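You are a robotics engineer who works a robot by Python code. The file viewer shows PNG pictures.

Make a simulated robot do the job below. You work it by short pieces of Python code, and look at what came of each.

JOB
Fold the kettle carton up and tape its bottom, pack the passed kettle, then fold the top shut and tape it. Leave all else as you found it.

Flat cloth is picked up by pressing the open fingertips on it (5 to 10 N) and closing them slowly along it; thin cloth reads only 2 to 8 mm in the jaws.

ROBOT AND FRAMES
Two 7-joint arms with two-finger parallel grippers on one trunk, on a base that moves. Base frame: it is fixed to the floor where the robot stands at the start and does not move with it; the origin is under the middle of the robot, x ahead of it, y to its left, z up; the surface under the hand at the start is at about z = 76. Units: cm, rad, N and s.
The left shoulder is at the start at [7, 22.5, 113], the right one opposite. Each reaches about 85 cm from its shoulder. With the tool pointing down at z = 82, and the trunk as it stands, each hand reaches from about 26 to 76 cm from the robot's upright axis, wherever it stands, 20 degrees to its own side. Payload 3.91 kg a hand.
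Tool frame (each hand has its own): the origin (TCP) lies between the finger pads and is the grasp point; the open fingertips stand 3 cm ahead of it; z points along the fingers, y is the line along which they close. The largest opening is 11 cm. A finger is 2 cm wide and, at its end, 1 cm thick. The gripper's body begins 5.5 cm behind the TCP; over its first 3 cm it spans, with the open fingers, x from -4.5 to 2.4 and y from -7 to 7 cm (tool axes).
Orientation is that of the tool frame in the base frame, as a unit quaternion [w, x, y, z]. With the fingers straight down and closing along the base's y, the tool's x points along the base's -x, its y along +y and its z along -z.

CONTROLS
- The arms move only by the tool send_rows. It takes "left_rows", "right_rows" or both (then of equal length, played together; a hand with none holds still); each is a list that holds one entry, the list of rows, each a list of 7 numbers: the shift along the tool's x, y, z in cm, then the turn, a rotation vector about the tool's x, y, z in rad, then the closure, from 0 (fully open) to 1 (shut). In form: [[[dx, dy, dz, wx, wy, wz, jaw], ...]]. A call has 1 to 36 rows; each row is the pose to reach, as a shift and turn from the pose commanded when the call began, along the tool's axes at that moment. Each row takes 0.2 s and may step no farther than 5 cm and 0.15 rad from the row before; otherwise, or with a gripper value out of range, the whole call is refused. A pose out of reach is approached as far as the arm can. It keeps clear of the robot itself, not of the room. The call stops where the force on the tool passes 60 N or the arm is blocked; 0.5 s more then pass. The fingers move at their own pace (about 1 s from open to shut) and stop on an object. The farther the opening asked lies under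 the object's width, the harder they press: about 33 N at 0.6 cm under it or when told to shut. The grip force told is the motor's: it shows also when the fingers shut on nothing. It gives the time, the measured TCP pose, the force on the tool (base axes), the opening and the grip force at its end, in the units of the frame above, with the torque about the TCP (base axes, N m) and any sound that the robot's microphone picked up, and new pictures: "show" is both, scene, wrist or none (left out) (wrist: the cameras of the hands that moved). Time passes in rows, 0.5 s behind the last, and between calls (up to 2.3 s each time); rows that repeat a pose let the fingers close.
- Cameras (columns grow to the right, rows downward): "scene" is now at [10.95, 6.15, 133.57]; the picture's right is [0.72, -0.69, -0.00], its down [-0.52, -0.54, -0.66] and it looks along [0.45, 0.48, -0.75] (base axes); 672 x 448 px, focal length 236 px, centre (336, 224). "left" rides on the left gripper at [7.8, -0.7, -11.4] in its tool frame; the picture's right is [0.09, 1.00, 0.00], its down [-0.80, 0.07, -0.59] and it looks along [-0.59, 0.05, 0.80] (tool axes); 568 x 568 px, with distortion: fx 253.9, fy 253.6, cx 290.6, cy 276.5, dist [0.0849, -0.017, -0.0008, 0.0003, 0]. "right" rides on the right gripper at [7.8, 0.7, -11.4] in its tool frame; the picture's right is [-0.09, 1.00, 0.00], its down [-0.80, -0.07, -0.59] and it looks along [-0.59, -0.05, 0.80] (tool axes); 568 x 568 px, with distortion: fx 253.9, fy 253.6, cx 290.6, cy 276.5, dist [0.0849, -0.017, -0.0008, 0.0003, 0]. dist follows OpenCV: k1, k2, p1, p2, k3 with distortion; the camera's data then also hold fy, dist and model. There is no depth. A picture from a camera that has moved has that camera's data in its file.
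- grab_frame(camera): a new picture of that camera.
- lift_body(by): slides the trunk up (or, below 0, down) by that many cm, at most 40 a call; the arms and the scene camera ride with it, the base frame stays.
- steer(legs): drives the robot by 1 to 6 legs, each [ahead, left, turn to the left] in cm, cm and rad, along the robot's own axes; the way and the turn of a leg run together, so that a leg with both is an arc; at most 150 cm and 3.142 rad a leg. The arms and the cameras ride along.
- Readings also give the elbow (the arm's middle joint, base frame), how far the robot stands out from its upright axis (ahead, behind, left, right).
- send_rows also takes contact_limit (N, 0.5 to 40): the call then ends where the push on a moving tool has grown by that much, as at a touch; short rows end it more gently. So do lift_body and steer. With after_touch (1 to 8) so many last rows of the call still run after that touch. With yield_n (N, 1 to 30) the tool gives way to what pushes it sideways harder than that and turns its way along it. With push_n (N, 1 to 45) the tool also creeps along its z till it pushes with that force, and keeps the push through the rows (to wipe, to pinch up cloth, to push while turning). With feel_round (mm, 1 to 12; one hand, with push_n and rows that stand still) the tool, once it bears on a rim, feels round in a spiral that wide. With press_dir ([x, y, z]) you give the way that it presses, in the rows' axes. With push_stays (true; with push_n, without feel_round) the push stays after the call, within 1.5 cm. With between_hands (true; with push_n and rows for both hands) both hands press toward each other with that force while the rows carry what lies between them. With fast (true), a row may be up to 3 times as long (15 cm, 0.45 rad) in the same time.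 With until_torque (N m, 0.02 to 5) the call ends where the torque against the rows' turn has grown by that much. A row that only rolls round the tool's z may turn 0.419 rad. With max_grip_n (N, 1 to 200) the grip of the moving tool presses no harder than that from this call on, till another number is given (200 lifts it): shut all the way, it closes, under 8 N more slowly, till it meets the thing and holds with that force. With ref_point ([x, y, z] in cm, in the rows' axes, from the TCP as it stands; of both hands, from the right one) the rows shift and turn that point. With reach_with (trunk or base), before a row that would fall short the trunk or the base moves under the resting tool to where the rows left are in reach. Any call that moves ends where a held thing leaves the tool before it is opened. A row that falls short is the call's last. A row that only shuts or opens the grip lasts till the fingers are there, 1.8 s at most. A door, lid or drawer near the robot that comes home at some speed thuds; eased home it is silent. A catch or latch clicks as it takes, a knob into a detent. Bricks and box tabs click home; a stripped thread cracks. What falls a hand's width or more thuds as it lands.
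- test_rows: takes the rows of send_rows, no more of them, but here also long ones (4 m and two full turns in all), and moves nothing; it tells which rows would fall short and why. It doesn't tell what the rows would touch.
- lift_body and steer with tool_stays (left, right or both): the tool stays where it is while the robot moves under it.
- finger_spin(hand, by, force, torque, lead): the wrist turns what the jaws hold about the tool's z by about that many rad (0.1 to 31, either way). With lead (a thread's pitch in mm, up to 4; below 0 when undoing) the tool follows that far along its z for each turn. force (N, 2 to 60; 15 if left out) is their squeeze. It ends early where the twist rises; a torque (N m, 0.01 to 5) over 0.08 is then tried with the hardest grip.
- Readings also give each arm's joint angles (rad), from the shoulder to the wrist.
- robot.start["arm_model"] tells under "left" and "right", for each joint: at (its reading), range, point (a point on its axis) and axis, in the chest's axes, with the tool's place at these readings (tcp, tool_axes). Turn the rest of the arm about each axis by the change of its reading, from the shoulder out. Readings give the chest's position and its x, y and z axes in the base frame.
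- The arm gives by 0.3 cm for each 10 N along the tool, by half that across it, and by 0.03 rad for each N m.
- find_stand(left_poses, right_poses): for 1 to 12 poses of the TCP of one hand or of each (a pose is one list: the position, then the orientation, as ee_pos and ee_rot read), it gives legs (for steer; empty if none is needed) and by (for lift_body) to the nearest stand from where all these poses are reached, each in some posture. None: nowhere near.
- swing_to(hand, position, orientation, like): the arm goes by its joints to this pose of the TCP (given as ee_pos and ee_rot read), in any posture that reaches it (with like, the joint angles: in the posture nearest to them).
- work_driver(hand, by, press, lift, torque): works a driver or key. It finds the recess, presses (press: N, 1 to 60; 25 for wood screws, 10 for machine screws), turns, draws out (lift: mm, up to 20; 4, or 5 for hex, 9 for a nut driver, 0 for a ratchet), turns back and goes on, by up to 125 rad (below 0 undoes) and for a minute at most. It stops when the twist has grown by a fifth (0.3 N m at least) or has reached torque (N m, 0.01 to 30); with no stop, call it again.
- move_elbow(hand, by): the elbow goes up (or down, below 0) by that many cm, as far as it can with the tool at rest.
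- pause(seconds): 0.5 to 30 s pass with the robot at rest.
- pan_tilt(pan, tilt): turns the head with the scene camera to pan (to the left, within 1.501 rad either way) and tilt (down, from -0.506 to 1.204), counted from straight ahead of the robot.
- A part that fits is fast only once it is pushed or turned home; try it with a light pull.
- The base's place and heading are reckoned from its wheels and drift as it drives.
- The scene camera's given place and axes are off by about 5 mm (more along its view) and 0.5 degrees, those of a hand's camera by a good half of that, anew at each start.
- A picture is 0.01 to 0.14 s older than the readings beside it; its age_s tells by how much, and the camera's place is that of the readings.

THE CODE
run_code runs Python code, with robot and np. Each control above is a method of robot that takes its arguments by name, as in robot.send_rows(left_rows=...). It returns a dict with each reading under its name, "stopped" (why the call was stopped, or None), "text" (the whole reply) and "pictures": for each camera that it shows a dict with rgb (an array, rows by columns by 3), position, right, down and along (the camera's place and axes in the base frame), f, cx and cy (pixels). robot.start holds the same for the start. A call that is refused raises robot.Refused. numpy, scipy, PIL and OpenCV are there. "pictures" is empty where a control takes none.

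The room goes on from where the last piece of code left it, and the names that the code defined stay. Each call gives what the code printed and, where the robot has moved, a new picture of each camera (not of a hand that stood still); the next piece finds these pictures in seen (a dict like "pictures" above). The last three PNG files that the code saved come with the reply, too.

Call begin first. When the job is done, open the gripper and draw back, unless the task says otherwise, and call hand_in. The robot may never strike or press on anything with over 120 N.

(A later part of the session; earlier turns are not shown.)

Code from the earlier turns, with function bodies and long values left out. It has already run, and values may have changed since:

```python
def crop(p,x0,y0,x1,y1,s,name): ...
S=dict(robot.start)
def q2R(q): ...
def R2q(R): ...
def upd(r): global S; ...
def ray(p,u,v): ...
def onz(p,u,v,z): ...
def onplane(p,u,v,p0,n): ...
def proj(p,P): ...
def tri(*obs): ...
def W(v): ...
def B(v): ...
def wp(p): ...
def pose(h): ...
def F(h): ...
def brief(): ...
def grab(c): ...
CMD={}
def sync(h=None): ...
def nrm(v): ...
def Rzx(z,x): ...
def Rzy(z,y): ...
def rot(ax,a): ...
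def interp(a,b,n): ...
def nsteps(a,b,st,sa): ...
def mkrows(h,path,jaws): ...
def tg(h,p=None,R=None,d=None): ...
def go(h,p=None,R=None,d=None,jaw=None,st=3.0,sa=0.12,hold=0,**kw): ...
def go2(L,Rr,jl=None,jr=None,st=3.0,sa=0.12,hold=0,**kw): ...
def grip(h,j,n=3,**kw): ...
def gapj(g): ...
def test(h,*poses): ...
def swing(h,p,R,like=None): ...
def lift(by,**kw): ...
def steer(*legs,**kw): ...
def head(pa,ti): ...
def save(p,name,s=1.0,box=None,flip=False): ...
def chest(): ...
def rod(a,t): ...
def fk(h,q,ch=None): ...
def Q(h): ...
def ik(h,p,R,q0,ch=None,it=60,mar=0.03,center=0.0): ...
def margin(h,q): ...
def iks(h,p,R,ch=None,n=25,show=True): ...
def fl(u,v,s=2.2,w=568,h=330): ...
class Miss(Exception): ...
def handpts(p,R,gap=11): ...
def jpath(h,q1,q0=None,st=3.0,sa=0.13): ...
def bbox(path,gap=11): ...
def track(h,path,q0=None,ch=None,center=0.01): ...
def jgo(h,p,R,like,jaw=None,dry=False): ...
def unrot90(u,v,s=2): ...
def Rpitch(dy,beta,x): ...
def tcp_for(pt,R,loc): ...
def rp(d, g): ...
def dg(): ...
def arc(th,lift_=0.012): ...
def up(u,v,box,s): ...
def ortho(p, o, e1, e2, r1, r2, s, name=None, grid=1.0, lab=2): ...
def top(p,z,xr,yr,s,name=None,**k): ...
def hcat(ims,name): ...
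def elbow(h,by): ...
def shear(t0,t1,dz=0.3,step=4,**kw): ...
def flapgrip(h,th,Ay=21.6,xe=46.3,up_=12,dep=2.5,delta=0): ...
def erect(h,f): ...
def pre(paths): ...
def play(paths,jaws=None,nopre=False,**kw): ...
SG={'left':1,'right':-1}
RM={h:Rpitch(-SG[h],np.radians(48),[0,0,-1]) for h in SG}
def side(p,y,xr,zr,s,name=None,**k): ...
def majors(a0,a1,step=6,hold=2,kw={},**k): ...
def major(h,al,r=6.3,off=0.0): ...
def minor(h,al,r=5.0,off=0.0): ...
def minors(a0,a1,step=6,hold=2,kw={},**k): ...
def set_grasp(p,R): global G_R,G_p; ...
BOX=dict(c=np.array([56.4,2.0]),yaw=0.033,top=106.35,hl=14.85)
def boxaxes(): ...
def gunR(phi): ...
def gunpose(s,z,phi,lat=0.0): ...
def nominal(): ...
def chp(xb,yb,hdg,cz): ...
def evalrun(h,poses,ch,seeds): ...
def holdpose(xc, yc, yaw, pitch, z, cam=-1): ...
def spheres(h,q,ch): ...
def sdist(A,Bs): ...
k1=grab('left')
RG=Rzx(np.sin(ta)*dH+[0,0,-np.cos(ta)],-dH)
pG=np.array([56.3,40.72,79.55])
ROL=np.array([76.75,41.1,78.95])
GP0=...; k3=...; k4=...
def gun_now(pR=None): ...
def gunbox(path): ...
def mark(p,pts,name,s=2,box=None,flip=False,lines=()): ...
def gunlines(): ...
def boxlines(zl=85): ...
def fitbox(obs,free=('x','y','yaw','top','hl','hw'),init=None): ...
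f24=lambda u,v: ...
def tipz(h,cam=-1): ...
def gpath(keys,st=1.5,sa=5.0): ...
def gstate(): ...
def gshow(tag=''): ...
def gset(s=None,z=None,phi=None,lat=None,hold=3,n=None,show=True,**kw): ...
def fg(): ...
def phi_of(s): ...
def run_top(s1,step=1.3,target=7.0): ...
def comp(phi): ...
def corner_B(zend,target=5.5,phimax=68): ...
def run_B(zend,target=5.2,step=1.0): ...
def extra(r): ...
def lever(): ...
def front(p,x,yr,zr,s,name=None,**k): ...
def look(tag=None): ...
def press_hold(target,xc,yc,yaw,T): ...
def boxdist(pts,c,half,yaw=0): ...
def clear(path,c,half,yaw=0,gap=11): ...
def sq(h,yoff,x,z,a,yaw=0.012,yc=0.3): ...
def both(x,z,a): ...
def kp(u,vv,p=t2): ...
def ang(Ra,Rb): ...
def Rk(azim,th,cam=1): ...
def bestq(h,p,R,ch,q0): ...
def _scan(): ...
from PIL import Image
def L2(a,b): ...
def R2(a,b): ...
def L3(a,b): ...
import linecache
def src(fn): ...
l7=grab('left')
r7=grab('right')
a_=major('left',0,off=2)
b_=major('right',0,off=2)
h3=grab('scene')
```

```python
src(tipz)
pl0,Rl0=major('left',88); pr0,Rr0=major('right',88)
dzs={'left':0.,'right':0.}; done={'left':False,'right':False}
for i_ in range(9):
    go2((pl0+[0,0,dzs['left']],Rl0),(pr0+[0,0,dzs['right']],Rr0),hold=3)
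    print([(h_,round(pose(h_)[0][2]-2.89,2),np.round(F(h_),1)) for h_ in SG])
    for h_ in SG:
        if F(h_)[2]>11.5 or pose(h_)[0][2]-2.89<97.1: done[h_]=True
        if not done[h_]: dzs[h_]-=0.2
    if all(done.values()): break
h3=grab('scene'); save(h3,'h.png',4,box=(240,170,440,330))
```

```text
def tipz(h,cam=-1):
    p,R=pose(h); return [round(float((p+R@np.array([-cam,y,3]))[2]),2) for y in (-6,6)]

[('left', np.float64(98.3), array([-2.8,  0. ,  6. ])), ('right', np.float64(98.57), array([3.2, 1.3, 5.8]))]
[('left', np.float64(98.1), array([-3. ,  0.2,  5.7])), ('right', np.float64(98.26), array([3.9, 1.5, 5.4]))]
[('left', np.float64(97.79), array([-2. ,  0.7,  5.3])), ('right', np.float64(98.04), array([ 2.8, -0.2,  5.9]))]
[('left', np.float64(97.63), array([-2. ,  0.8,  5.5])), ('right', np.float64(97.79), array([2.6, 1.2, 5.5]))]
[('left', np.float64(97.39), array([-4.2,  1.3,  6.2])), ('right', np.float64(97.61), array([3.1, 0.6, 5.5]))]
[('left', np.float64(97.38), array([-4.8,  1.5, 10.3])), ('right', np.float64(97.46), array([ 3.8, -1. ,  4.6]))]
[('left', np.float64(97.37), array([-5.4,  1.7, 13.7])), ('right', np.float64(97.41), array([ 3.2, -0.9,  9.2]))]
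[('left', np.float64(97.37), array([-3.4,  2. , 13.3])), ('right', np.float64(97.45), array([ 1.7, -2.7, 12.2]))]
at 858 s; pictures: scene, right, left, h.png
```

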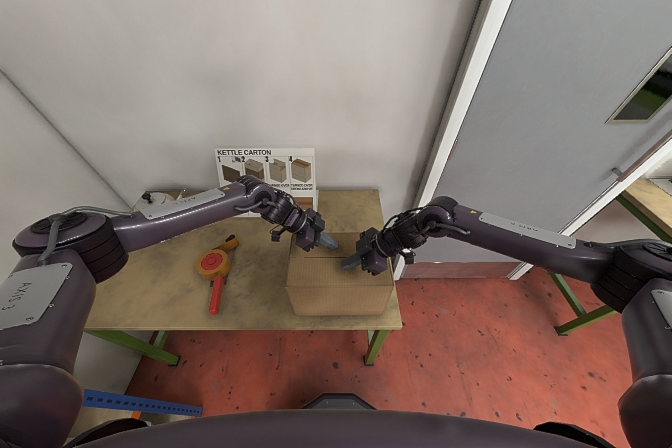

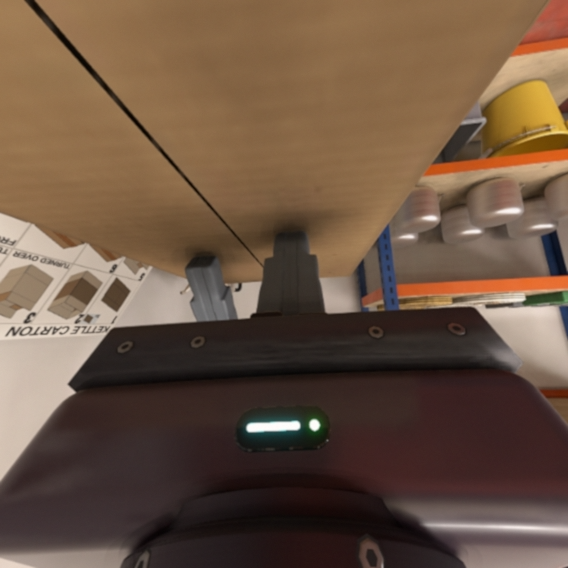

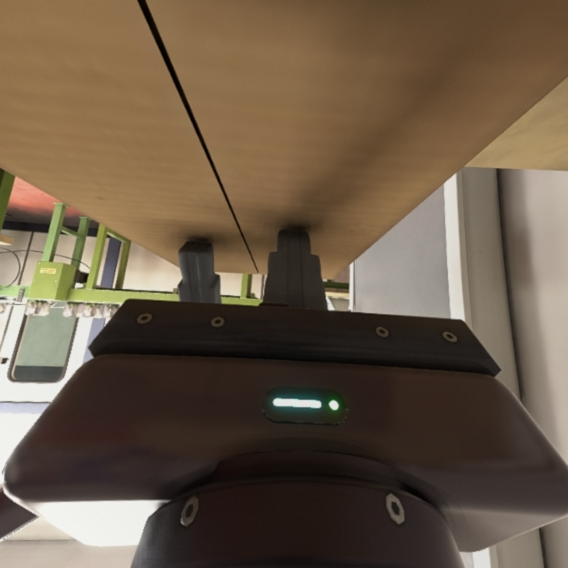

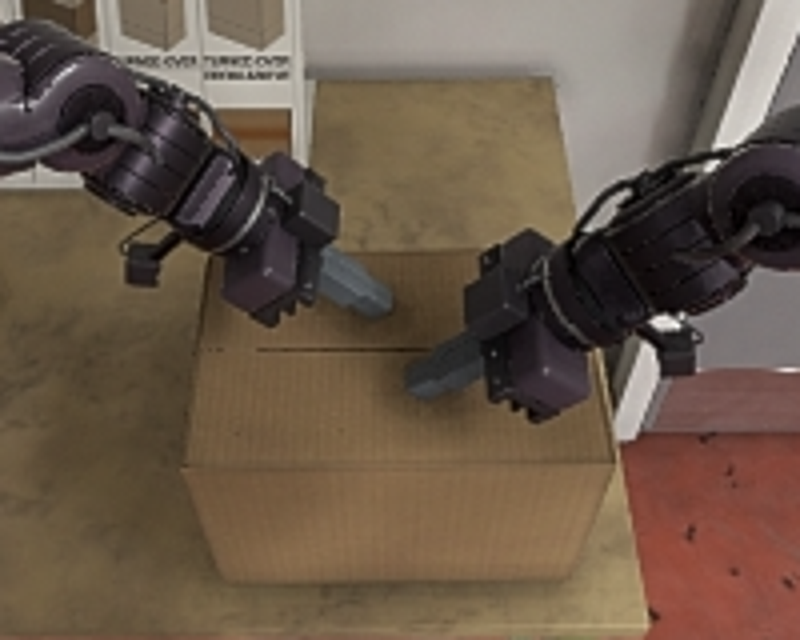

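```python
go2((pl0+[0,0,dzs['left']+0.12],Rl0),(pr0+[0,0,dzs['right']+0.1],Rr0),hold=3)
upd(robot.pause(seconds=30)); upd(robot.pause(seconds=30)); print(F('left'),F('right'))
l8=grab('left'); r8=grab('right'); h8=grab('scene')
print([np.round(onz(l8,*q_,97.4),2)[:2] for q_ in [(142,2),(200,140),(258,271)]],[np.round(onz(r8,*q_,97.4),2)[:2] for q_ in [(28,2),(150,138),(262,266)]])
print([np.round(onz(h8,240+a_/4-.4,170+b_/4-.4,97.4),2)[:2] for a_,b_ in [(183,467),(617,463),(581,252),(207,255),(197,350)]])
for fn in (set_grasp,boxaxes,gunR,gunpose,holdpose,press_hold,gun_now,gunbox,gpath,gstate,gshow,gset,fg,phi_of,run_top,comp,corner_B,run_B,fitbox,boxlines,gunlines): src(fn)
print(BOX)
```

```text
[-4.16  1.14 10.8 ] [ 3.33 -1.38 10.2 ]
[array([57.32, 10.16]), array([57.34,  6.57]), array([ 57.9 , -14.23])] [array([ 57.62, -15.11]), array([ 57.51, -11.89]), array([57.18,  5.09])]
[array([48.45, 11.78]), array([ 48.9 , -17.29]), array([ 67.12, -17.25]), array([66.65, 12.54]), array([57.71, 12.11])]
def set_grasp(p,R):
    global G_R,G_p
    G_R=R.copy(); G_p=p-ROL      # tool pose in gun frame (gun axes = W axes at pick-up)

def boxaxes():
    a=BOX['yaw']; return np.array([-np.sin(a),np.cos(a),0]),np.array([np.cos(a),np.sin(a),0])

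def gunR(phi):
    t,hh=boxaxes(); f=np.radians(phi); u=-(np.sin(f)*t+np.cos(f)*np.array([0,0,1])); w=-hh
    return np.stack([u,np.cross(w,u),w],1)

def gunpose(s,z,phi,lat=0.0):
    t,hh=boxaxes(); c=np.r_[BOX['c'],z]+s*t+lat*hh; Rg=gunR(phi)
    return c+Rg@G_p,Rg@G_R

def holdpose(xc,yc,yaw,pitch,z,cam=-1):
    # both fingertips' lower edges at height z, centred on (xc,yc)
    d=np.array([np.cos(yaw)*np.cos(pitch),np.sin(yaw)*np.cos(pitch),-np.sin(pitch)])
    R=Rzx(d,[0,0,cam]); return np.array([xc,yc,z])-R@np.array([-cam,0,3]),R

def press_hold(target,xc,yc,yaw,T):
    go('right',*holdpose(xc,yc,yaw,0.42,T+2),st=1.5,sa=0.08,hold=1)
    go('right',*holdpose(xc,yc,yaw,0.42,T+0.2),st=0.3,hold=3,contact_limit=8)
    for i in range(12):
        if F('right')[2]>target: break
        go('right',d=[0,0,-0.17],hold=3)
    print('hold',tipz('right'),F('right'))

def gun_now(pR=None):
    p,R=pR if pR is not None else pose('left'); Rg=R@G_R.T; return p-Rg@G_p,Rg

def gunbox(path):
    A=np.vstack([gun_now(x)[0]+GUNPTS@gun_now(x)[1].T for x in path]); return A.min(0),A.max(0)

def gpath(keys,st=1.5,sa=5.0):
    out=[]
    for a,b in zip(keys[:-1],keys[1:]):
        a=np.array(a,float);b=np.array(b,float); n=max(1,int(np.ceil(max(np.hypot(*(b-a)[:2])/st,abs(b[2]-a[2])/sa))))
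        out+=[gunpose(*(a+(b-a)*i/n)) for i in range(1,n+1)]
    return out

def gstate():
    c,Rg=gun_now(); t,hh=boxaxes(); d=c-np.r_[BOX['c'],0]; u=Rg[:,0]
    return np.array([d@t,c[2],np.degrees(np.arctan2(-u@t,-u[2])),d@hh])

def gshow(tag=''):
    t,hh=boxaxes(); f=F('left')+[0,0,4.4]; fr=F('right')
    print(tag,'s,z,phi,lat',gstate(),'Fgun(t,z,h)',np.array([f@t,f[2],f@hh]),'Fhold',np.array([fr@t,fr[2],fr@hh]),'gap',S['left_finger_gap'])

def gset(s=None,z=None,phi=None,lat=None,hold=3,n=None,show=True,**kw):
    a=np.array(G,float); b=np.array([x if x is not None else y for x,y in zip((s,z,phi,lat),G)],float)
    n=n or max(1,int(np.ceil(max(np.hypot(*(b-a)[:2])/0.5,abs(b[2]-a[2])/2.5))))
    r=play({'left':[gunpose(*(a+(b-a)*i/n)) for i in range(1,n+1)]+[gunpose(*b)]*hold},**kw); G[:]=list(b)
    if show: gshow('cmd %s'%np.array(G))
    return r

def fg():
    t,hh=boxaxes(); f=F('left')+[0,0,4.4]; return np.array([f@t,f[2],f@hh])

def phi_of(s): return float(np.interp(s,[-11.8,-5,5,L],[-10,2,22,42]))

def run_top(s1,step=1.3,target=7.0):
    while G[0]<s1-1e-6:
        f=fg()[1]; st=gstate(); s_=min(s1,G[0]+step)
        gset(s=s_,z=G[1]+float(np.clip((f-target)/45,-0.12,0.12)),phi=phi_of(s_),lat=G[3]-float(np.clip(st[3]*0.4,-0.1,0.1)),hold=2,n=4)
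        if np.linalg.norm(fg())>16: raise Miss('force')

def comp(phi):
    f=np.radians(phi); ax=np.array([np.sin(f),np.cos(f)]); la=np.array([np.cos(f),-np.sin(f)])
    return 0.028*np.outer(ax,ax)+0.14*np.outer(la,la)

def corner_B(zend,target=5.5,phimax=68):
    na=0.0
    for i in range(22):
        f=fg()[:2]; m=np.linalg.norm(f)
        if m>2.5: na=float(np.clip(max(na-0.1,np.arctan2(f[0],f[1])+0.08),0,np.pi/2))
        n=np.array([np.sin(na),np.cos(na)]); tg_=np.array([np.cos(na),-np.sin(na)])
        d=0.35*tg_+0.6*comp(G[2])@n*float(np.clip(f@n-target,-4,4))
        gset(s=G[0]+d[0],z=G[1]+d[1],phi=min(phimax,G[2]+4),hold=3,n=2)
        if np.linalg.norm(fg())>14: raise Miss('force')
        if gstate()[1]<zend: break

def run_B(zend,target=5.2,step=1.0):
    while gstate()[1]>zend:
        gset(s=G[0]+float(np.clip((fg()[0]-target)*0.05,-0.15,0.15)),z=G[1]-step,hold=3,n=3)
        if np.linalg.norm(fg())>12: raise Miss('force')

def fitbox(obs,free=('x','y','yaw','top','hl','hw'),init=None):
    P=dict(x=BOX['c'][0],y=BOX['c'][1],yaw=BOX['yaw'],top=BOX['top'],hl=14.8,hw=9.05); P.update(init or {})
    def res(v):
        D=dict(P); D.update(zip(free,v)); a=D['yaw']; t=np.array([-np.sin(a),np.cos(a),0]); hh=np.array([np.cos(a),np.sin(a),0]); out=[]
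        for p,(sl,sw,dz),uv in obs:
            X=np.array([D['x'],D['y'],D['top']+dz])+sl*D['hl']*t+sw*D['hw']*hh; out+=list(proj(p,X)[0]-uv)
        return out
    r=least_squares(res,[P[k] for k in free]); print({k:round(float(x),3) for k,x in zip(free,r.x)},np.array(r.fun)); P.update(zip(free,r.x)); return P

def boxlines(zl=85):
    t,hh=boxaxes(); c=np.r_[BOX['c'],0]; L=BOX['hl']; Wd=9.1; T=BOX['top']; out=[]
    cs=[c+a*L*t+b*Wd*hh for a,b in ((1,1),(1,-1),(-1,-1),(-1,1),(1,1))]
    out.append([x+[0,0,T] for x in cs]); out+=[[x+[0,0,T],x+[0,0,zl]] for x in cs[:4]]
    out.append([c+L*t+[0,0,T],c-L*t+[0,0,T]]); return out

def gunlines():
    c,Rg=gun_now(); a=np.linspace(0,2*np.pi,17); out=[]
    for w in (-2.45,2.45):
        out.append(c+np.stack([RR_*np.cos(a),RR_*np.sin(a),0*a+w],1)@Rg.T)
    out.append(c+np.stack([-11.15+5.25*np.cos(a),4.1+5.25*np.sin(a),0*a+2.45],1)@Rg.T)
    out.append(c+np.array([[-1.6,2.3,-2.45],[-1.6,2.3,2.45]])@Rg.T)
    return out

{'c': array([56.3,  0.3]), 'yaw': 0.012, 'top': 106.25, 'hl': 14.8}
at 919 s; pictures: scene
```

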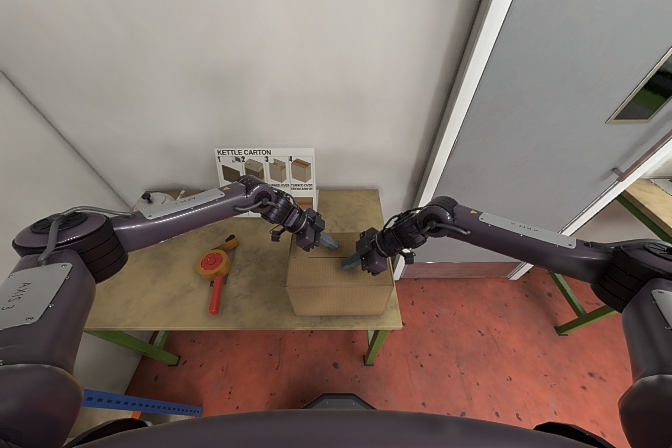

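```python
ks=sorted([k for k in linecache.cache if k.startswith('code')],key=lambda k:int(k[4:]))
txt={k:''.join(linecache.cache[k][2]) for k in ks}
first=[k for k in ks if 'GP0' in txt[k]]
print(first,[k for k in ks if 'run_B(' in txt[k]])
def nodefs(t):
    out=[];skip=False
    for ln in t.splitlines():
        if ln.startswith('def '): skip=True; out.append(ln.split(':')[0]+' ...'); continue
        if skip and (ln.startswith(' ') or not ln): continue
        skip=False
        if ln.startswith(('save(','mark(','hcat(','print(')): continue
        out.append(ln)
    return '\n'.join(out)
i0=int(first[0][4:])
for k in ks:
    if i0-4<=int(k[4:])<=i0+13: print('#####',k); print(nodefs(txt[k]))
```

```text
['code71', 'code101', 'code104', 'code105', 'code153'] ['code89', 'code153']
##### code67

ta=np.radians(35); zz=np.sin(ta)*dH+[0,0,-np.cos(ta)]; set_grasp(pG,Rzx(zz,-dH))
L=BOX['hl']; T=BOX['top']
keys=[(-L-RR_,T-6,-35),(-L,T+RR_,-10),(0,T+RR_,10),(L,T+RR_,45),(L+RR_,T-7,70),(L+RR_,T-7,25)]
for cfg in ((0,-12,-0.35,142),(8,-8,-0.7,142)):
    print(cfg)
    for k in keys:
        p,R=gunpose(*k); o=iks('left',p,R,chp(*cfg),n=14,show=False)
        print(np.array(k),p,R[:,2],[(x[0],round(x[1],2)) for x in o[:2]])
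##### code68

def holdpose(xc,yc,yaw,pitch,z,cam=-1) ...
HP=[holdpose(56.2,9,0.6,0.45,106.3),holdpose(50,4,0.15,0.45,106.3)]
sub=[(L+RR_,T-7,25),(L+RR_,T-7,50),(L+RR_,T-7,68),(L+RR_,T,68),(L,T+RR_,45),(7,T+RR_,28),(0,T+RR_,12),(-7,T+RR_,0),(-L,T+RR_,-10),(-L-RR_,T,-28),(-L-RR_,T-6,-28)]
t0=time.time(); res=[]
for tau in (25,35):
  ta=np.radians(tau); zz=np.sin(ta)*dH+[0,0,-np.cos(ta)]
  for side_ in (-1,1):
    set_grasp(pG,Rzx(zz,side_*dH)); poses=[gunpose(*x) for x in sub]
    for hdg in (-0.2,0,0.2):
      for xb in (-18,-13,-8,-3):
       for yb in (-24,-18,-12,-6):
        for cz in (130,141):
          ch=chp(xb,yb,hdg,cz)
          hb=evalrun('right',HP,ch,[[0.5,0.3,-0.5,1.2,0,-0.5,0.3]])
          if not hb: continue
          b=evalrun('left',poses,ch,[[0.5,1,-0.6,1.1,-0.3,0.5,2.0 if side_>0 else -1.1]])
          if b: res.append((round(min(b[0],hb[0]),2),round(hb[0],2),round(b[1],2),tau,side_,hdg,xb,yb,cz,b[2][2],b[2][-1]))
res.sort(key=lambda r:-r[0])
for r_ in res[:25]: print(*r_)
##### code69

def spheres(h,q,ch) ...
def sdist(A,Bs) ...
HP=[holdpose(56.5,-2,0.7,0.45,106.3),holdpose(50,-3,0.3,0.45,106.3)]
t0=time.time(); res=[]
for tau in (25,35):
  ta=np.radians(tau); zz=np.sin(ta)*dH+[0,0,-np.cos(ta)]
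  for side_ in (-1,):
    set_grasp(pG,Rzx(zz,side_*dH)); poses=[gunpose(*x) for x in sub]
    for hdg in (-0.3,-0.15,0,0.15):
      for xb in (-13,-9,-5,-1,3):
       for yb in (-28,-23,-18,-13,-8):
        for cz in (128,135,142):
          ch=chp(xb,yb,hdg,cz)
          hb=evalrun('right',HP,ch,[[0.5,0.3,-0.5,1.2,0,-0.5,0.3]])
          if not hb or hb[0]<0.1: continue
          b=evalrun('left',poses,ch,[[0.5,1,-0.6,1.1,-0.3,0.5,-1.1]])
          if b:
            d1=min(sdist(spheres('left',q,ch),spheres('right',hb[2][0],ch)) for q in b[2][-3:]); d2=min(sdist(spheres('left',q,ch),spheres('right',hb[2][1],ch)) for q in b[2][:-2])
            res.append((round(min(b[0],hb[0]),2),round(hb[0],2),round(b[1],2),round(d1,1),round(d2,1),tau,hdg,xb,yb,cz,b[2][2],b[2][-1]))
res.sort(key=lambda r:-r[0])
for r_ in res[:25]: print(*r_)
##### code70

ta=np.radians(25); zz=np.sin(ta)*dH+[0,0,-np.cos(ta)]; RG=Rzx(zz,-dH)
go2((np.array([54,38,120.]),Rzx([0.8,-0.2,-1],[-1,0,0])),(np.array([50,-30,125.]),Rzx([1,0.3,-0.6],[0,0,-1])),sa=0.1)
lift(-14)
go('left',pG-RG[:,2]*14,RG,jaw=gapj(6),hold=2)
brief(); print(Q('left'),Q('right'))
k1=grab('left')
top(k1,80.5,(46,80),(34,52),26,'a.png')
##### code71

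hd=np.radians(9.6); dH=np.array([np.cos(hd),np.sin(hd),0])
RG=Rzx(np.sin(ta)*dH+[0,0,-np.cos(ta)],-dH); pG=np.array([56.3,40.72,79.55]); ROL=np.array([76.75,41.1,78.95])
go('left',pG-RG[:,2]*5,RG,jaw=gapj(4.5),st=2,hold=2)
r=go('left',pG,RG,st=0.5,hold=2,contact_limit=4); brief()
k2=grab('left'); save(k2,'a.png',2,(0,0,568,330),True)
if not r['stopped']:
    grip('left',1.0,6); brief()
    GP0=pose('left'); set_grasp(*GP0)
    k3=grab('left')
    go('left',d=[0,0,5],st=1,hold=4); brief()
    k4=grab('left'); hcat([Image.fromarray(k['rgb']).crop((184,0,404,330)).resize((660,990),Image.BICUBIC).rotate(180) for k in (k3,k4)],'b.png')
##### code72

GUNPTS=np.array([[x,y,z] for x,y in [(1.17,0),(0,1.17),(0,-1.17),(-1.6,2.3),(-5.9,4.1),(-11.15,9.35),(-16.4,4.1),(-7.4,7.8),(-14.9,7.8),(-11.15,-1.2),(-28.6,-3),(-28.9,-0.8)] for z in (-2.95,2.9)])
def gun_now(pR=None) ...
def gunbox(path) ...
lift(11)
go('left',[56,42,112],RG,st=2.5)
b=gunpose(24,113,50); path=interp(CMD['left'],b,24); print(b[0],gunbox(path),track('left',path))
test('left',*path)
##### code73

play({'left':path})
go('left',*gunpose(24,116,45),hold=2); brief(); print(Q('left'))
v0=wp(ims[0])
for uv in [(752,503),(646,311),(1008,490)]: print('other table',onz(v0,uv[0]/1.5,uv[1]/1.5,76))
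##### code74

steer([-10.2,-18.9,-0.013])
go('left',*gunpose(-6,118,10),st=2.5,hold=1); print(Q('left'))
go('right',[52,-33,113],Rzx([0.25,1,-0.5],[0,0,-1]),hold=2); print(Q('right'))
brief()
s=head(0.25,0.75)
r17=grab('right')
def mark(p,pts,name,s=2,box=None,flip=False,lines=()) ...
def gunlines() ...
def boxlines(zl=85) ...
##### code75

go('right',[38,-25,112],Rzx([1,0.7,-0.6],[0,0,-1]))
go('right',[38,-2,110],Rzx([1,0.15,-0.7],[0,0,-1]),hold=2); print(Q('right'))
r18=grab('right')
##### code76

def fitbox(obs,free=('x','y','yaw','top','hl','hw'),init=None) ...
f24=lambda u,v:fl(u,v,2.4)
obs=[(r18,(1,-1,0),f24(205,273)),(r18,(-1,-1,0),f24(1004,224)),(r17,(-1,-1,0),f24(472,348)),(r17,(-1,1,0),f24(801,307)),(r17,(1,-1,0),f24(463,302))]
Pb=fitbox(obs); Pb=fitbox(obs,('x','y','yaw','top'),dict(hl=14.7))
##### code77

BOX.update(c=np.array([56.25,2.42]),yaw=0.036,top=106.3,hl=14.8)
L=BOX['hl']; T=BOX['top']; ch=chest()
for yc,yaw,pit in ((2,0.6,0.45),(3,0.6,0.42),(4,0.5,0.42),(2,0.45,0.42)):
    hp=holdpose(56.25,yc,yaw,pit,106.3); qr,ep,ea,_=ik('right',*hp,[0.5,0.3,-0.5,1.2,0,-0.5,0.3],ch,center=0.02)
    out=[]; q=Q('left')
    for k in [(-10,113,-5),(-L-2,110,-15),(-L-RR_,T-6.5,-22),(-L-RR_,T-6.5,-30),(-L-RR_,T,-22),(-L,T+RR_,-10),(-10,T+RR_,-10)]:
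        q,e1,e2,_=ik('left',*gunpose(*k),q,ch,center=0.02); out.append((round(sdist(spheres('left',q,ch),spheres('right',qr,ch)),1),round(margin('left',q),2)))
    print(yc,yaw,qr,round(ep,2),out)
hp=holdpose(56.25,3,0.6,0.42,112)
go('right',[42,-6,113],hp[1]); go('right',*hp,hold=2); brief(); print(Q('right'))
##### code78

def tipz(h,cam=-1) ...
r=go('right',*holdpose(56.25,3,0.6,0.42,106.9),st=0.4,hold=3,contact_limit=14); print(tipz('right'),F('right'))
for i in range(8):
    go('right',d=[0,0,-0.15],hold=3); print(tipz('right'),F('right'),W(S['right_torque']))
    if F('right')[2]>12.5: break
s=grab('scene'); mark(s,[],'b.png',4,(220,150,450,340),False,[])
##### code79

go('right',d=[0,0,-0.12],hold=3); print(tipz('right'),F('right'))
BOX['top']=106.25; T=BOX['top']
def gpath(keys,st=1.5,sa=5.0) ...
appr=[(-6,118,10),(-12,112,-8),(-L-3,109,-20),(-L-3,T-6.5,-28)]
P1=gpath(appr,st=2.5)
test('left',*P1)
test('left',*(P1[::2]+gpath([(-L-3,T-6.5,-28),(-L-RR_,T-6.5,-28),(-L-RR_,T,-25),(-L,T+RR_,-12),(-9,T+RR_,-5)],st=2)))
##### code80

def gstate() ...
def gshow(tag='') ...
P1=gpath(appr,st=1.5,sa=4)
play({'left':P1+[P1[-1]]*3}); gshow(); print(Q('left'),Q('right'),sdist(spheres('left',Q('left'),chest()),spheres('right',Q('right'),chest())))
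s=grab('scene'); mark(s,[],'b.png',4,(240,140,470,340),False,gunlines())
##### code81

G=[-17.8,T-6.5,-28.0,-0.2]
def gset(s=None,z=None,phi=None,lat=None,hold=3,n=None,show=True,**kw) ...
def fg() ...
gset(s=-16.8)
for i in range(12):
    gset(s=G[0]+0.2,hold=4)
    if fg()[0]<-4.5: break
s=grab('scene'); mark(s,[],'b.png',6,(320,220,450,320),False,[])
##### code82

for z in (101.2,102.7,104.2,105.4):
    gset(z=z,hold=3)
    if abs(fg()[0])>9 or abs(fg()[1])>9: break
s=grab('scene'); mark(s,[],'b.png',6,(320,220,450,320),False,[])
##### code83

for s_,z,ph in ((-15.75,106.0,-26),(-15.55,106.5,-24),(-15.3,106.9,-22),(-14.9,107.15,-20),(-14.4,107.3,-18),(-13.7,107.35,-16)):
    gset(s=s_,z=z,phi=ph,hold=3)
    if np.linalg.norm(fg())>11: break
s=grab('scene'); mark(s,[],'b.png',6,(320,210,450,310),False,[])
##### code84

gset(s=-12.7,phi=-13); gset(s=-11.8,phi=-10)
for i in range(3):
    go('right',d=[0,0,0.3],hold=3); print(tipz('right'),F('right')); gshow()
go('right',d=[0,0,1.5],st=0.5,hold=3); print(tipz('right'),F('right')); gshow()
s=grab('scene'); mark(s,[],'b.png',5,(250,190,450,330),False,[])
at 919 s; pictures: none, as the robot has not moved
```

```python
for k in ks:
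    if 85<=int(k[4:])<=106: print('#####',k); print(nodefs(txt[k]))
```

```text
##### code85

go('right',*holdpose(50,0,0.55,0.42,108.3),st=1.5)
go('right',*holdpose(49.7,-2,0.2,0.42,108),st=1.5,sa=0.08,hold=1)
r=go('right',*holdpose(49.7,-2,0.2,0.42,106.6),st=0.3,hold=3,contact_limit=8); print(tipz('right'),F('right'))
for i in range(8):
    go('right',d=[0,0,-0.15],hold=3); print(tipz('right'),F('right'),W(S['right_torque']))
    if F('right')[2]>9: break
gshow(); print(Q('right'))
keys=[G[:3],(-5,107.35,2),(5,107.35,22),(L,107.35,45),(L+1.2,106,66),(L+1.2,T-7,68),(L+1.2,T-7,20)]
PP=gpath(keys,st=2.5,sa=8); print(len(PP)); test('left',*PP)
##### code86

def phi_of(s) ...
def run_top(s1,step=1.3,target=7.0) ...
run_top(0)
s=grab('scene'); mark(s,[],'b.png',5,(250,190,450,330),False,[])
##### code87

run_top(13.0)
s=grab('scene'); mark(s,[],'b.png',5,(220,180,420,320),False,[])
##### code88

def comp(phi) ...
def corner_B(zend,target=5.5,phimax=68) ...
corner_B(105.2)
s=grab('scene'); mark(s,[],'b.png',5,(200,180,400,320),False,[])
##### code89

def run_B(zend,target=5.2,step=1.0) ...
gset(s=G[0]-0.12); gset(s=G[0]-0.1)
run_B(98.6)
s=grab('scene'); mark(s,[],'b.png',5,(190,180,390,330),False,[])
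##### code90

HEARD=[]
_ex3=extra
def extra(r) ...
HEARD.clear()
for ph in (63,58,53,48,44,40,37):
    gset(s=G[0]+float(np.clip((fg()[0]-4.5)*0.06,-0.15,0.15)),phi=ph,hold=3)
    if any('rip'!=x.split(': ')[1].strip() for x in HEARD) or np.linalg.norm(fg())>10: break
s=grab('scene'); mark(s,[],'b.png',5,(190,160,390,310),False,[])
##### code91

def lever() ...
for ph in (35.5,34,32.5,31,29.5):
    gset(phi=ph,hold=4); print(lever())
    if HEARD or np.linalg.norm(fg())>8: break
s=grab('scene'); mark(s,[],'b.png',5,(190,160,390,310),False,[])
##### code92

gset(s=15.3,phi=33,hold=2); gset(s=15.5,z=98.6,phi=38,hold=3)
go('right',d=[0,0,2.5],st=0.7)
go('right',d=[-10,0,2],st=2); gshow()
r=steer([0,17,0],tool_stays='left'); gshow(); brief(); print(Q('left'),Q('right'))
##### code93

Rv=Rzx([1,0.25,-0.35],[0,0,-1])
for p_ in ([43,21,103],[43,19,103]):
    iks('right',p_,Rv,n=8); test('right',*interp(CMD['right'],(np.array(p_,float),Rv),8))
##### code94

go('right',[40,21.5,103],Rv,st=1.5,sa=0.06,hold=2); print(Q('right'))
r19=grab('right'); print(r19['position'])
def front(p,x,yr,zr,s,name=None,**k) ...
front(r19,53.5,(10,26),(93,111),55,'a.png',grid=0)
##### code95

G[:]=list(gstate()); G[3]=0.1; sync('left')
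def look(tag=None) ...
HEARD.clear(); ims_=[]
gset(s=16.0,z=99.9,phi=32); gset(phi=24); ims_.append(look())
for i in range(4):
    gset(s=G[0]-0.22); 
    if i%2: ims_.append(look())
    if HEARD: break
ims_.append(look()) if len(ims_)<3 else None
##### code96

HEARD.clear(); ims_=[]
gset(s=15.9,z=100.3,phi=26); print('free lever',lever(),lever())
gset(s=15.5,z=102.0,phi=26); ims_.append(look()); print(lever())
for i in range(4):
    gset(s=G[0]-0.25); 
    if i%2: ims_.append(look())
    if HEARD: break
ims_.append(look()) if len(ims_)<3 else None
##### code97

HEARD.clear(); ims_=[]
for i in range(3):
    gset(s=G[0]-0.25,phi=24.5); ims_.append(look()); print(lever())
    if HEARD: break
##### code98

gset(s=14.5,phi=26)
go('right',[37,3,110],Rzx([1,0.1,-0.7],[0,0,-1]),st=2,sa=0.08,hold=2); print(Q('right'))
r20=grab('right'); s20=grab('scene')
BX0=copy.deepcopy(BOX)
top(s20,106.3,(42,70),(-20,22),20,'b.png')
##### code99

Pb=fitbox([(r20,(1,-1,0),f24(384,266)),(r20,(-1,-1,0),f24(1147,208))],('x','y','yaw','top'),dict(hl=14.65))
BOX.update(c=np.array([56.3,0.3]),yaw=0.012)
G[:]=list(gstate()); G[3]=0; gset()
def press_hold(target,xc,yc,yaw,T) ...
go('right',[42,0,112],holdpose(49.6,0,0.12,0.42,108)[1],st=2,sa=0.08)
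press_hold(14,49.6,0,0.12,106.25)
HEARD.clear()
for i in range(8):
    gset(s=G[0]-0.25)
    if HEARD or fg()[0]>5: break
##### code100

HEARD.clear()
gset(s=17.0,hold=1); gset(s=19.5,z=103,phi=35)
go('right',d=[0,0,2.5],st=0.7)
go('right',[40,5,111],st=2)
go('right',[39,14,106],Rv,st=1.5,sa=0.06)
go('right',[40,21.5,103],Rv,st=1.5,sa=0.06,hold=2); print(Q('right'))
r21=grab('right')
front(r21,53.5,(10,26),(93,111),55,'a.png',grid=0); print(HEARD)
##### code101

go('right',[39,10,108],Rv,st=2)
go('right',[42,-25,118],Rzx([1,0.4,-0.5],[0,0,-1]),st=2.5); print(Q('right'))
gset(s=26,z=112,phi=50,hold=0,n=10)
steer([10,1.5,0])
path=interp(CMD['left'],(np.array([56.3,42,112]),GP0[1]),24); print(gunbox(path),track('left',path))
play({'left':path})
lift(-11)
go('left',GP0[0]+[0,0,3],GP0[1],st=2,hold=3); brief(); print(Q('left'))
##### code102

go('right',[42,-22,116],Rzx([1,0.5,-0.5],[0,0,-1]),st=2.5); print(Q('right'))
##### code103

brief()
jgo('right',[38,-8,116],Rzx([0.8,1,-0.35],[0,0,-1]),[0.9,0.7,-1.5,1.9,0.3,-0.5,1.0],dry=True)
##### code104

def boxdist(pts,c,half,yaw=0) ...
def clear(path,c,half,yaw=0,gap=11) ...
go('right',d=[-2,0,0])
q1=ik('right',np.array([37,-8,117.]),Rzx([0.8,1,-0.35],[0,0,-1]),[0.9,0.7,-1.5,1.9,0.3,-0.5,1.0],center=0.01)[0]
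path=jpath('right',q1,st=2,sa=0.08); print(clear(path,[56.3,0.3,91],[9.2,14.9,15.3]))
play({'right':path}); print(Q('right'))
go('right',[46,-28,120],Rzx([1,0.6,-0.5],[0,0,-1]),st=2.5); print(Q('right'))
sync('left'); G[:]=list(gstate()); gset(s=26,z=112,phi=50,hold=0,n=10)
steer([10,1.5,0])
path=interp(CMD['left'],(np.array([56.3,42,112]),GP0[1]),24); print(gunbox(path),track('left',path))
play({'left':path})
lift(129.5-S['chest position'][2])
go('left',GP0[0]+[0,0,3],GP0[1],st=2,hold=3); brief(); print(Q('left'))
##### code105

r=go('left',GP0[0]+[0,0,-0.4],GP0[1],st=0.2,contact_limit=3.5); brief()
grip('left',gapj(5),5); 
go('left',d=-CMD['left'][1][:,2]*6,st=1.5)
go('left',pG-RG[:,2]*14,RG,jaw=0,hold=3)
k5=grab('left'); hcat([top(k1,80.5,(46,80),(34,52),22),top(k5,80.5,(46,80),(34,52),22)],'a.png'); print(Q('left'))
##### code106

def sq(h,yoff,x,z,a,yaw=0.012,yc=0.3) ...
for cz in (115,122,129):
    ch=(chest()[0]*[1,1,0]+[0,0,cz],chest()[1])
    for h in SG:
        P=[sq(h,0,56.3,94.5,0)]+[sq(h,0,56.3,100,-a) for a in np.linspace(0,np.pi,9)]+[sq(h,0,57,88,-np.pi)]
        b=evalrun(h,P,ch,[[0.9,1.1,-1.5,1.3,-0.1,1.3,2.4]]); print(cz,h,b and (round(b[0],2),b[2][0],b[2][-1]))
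at 919 s; pictures: none, as the robot has not moved
```

```python
a_=CMD['left']; b_=CMD['right']
go2((a_[0]+[0,1,8],a_[1]),(b_[0]+[0,-1,8],b_[1]),st=1.0,hold=2)
h9=grab('scene'); save(h9,'h.png',4,box=(240,170,440,330))
go2((np.array([54,38,111.5]),Rzx([0.8,-0.2,-1],[-1,0,0])),(np.array([50,-30,116.]),Rzx([1,0.3,-0.6],[0,0,-1])),jl=gapj(6),jr=gapj(7.5),sa=0.1)
lift(129.5-S['chest position'][2])
go('left',pG-RG[:,2]*14,RG,jaw=0,hold=3)
brief(); print(Q('left'),Q('right'))
k6=grab('left'); hcat([top(k1,80.5,(46,80),(34,52),22),top(k6,80.5,(46,80),(34,52),22)],'a.png')
```

```text
left: p [50.68 39.73 92.28] z [ 0.41  0.07 -0.91] y [-0.17  0.99 -0.  ] F [ 0.11 -1.2  -0.4 ] T [-0.02 -0.02 -0.01] gap 10.97 grip 0.1 elb [ 16.2   50.54 128.49]
right: p [ 50.   -30.03 110.32] z [ 0.83  0.25 -0.5 ] y [-0.29  0.96  0.  ] F [-0.71  0.99  0.1 ] T [-0.03 -0.01  0.03] gap 7.48 grip 0.0 elb [  6.5  -53.35 133.75]
t 929.0 stopped None base [ 5.98 -2.2 ] 0.002 chest z 130.0
[ 1.11  1.51 -1.57  1.93 -0.75 -0.39  2.  ] [ 1.07  1.9  -1.49  2.5  -0.12 -0.35  1.52]
at 929 s; pictures: scene, right, left, h.png, a.png
```

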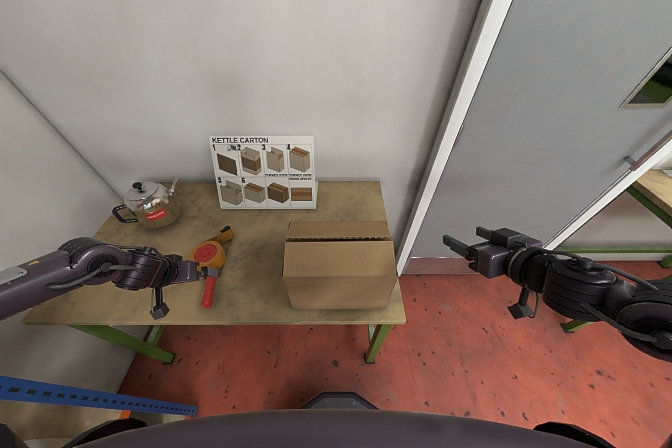

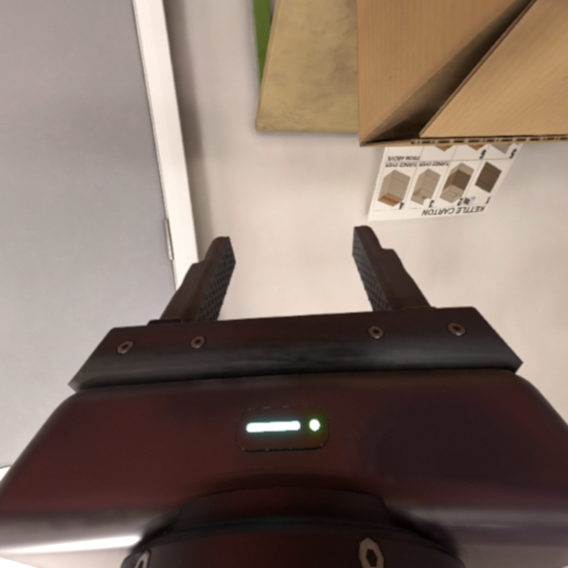

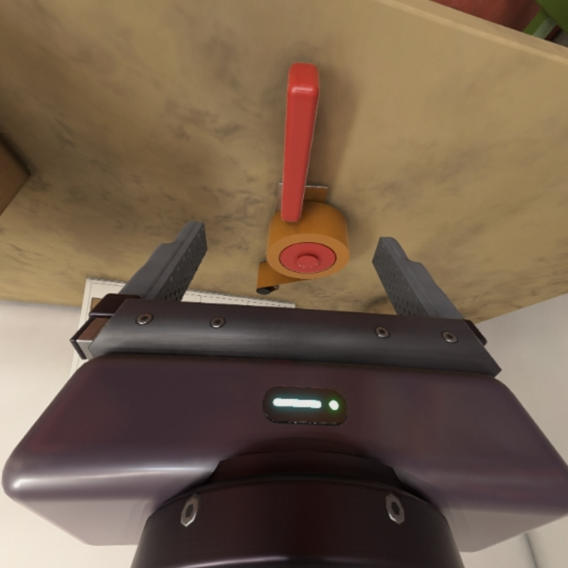

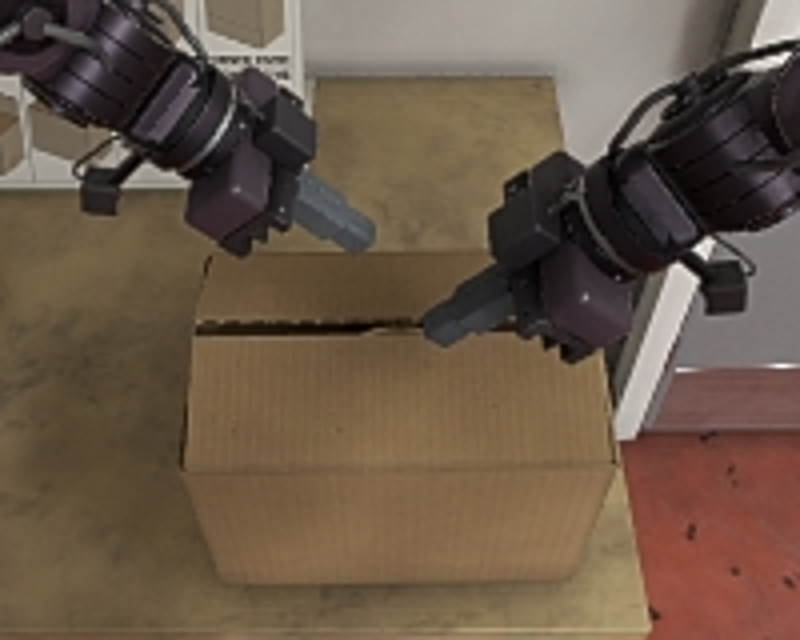

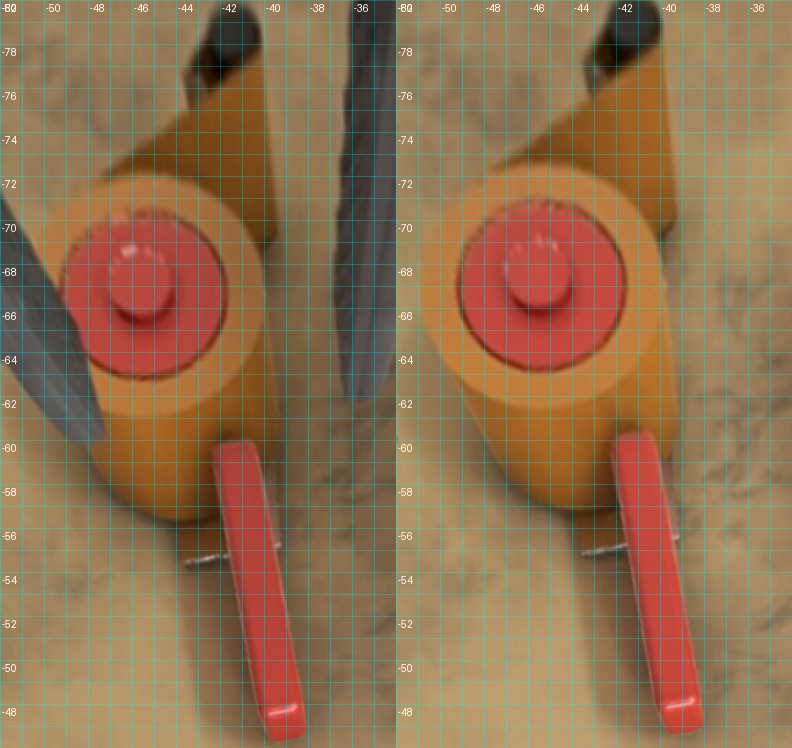

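```python
dG=np.array([0.39,-0.04,0]); ROL0=ROL.copy(); ROL=ROL0+dG; pG2=pG+dG; GP_first=GP0
go('left',pG2-RG[:,2]*5,RG,jaw=gapj(4.5),st=2,hold=2)
r=go('left',pG2,RG,st=0.5,hold=2,contact_limit=4); brief()
if not r['stopped']:
    grip('left',1.0,6); brief()
    GP1=pose('left'); set_grasp(*GP1); print(G_p, GP_first[0]-ROL0)
    k7=grab('left')
    go('left',d=[0,0,5],st=1,hold=4); brief()
    k8=grab('left'); hcat([Image.fromarray(k['rgb']).crop((184,0,404,330)).resize((440,660),Image.BICUBIC).rotate(180) for k in (k4,k7,k8)],'b.png')
```

```text
left: p [56.88 40.55 79.39] z [ 0.41  0.07 -0.91] y [-0.17  0.99 -0.  ] F [-0.29 -0.53 -0.1 ] T [ 0.01 -0.01  0.04] gap 4.55 grip 0.1 elb [ 24.72  47.08 121.56]
right: p [ 49.99 -30.04 110.32] z [ 0.83  0.25 -0.5 ] y [-0.29  0.96  0.  ] F [-0.07 -0.19  0.3 ] T [ 0.    0.01 -0.02] gap 7.48 grip 0.0 elb [  6.32 -53.55 133.8 ]
t 933.6 stopped None base [ 5.99 -2.19] 0.002 chest z 129.63
left: p [56.88 40.55 79.4 ] z [ 0.42  0.07 -0.91] y [-0.17  0.99  0.  ] F [1.71 0.04 0.6 ] T [0.06 0.01 0.  ] gap 2.19 grip 33.0 elb [ 24.63  47.03 121.43]
right: p [ 49.99 -30.03 110.33] z [ 0.83  0.25 -0.5 ] y [-0.29  0.96  0.  ] F [ 0.19 -0.07 -0.9 ] T [-0.02  0.02  0.01] gap 7.48 grip 0.2 elb [  6.32 -53.55 133.8 ]
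t 935.5 stopped None base [ 5.99 -2.19] 0.002 chest z 129.63
[-20.26  -0.51   0.45] [-20.5   -0.52   0.38]
left: p [56.9  40.62 84.44] z [ 0.41  0.07 -0.91] y [-0.17  0.99 -0.  ] F [-0.7 -0.5 -4.1] T [-0.18  0.32 -0.01] gap 2.19 grip 33.3 elb [ 22.72  48.3  123.82]
right: p [ 50.02 -30.   110.33] z [ 0.83  0.25 -0.5 ] y [-0.29  0.96  0.  ] F [ 0.62  1.16 -0.5 ] T [-0.01  0.03  0.04] gap 7.48 grip 0.1 elb [  6.42 -53.66 133.75]
t 938.0 stopped None base [ 5.99 -2.19] 0.002 chest z 129.67
at 938 s; pictures: scene, left, b.png
```

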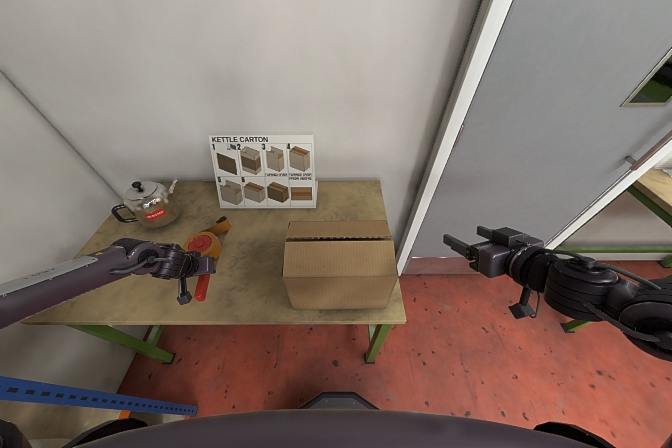

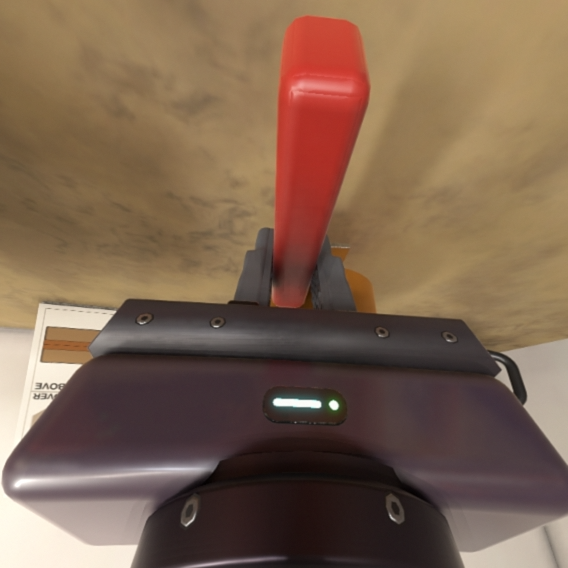

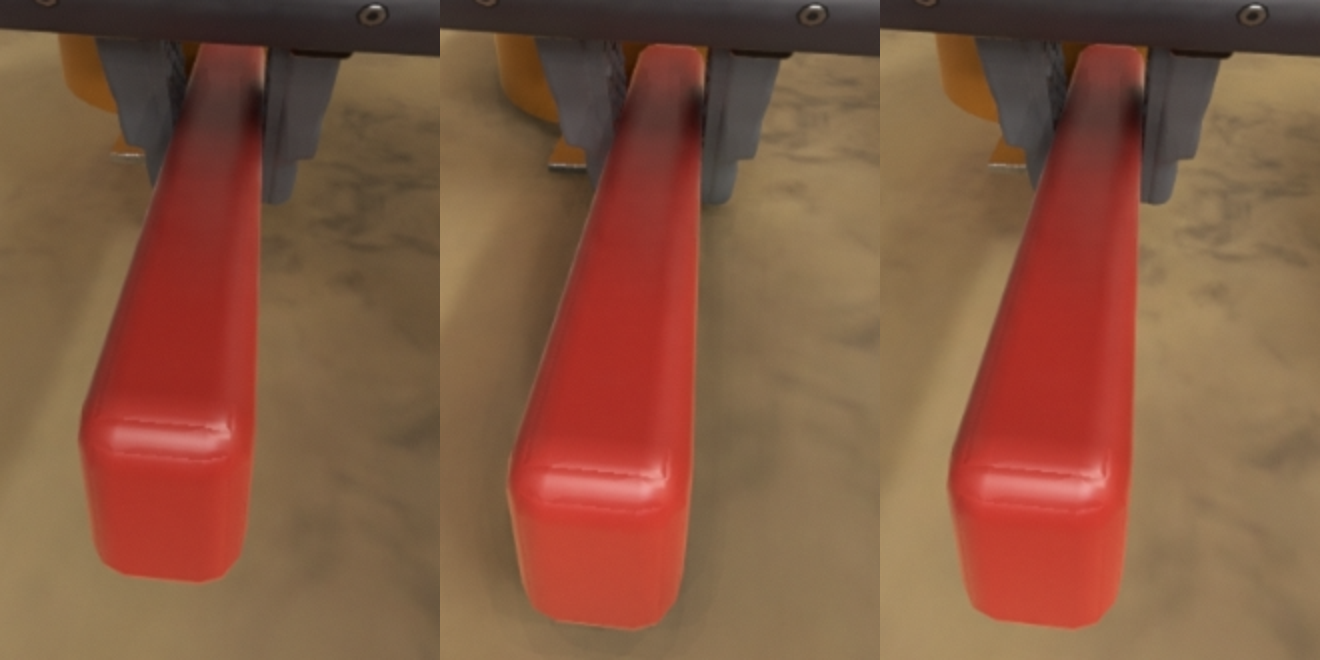

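```python
def hl_(k):
    a=k['rgb'].astype(float)[60:140,290:355]; w=np.clip(a[...,1]-np.percentile(a[...,1],60)-25,0,None)*(a[...,0]>a[...,1]+15)*(a[...,2]>0.8*a[...,1])
    yy,xx=np.mgrid[60:140,290:355]; return (w*xx).sum()/w.sum(),(w*yy).sum()/w.sum()
for k_ in (k3,k7,k4,k8): print(np.round(hl_(k_),1))
for zz_ in (80.8,81.3):
    print(onz(k3,*hl_(k3),zz_),onz(k7,*hl_(k7),zz_))
print('blade',onz(k3,184+(440-112)/2,330-155/2,77.0),onz(k7,184+(440-110)/2,330-166/2,77.0))
print(GP_first[0],GP1[0],k3['position'],k7['position'])
```

```text
[313.  110.5]
[314.9  87. ]
[313.5 110.4]
[315.3  86.9]
[47.76 38.91 80.8 ] [47.92 38.69 80.8 ]
[47.5  38.82 81.3 ] [47.69 38.61 81.3 ]
blade [57.26 44.56 77.  ] [57.39 44.28 77.  ]
[56.25 40.58 79.33] [56.88 40.55 79.4 ] [44.85 37.9  86.35] [45.31 37.76 86.55]
at 938 s; pictures: none, as the robot has not moved
```

```python
G_p=np.array([-20.05,-0.44,0.42])
BOX.update(c=np.array([57.4,-2.05]),yaw=0.02,top=97.4,hl=14.8); T=97.4; L=14.8
lift(2)
go('left',[56,42,104],RG,st=2.5)
b=gunpose(24,T+7.5,50); path=interp(CMD['left'],b,24); print(b[0],gunbox(path),track('left',path))
test('left',*path)
```

```text
[ 56.19  37.58 117.45] (array([ 46.79,  18.39, 100.75]), array([ 77.31,  51.15, 122.86])) (array([ 0.66,  1.92, -1.22,  2.1 ,  0.37,  0.13, -0.52]), array([0.  , 0.01]), 0.29347174741865567)
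every row is in reach
at 942 s; pictures: scene, right, left
```

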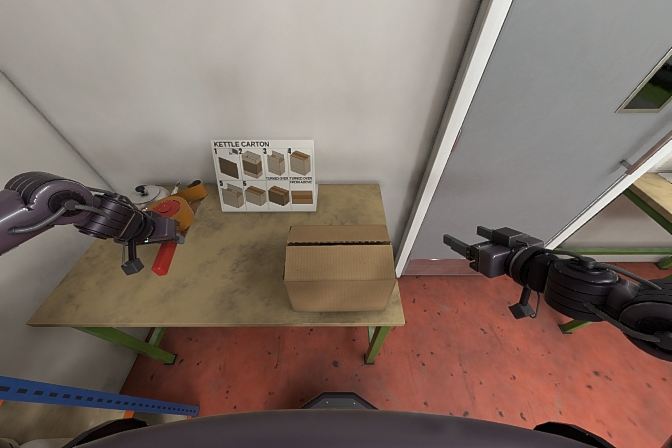

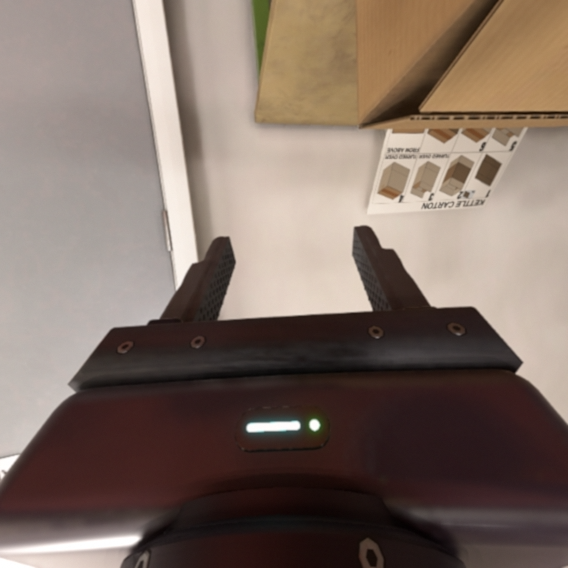

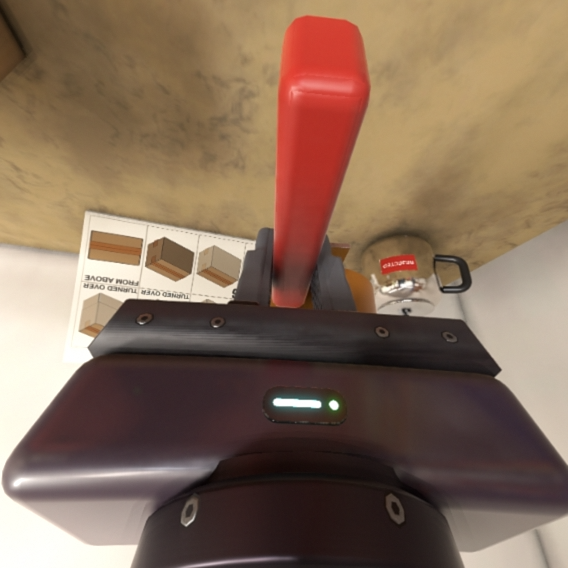

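```python
play({'left':path})
go('left',*gunpose(24,T+10,45),hold=2); brief(); print(Q('left'))
v1=head(-1.2,0.7); v1=grab('scene'); save(v1,'v1.png',1.5)
print(S['stands out'])
```

```text
left: p [ 55.97  36.33 121.17] z [ 0.91 -0.33 -0.24] y [ 0.01 -0.58  0.82] F [-0.53  0.29 -4.7 ] T [0.31 0.07 0.03] gap 2.19 grip 32.4 elb [  4.29  49.1  135.82]
right: p [ 49.96 -29.84 112.4 ] z [ 0.83  0.25 -0.5 ] y [-0.29  0.96  0.  ] F [ 0.21 -0.6  -0.3 ] T [-0.01 -0.01  0.  ] gap 7.48 grip 0.0 elb [  6.18 -53.49 135.12]
t 947.8 stopped None base [ 5.99 -2.2 ] 0.002 chest z 131.53
[ 1.13  1.96 -1.4   2.2   0.05  0.09 -0.61]
[53.3, 26.5, 57.2, 58.2]
at 950 s; pictures: scene, left, v1.png
```

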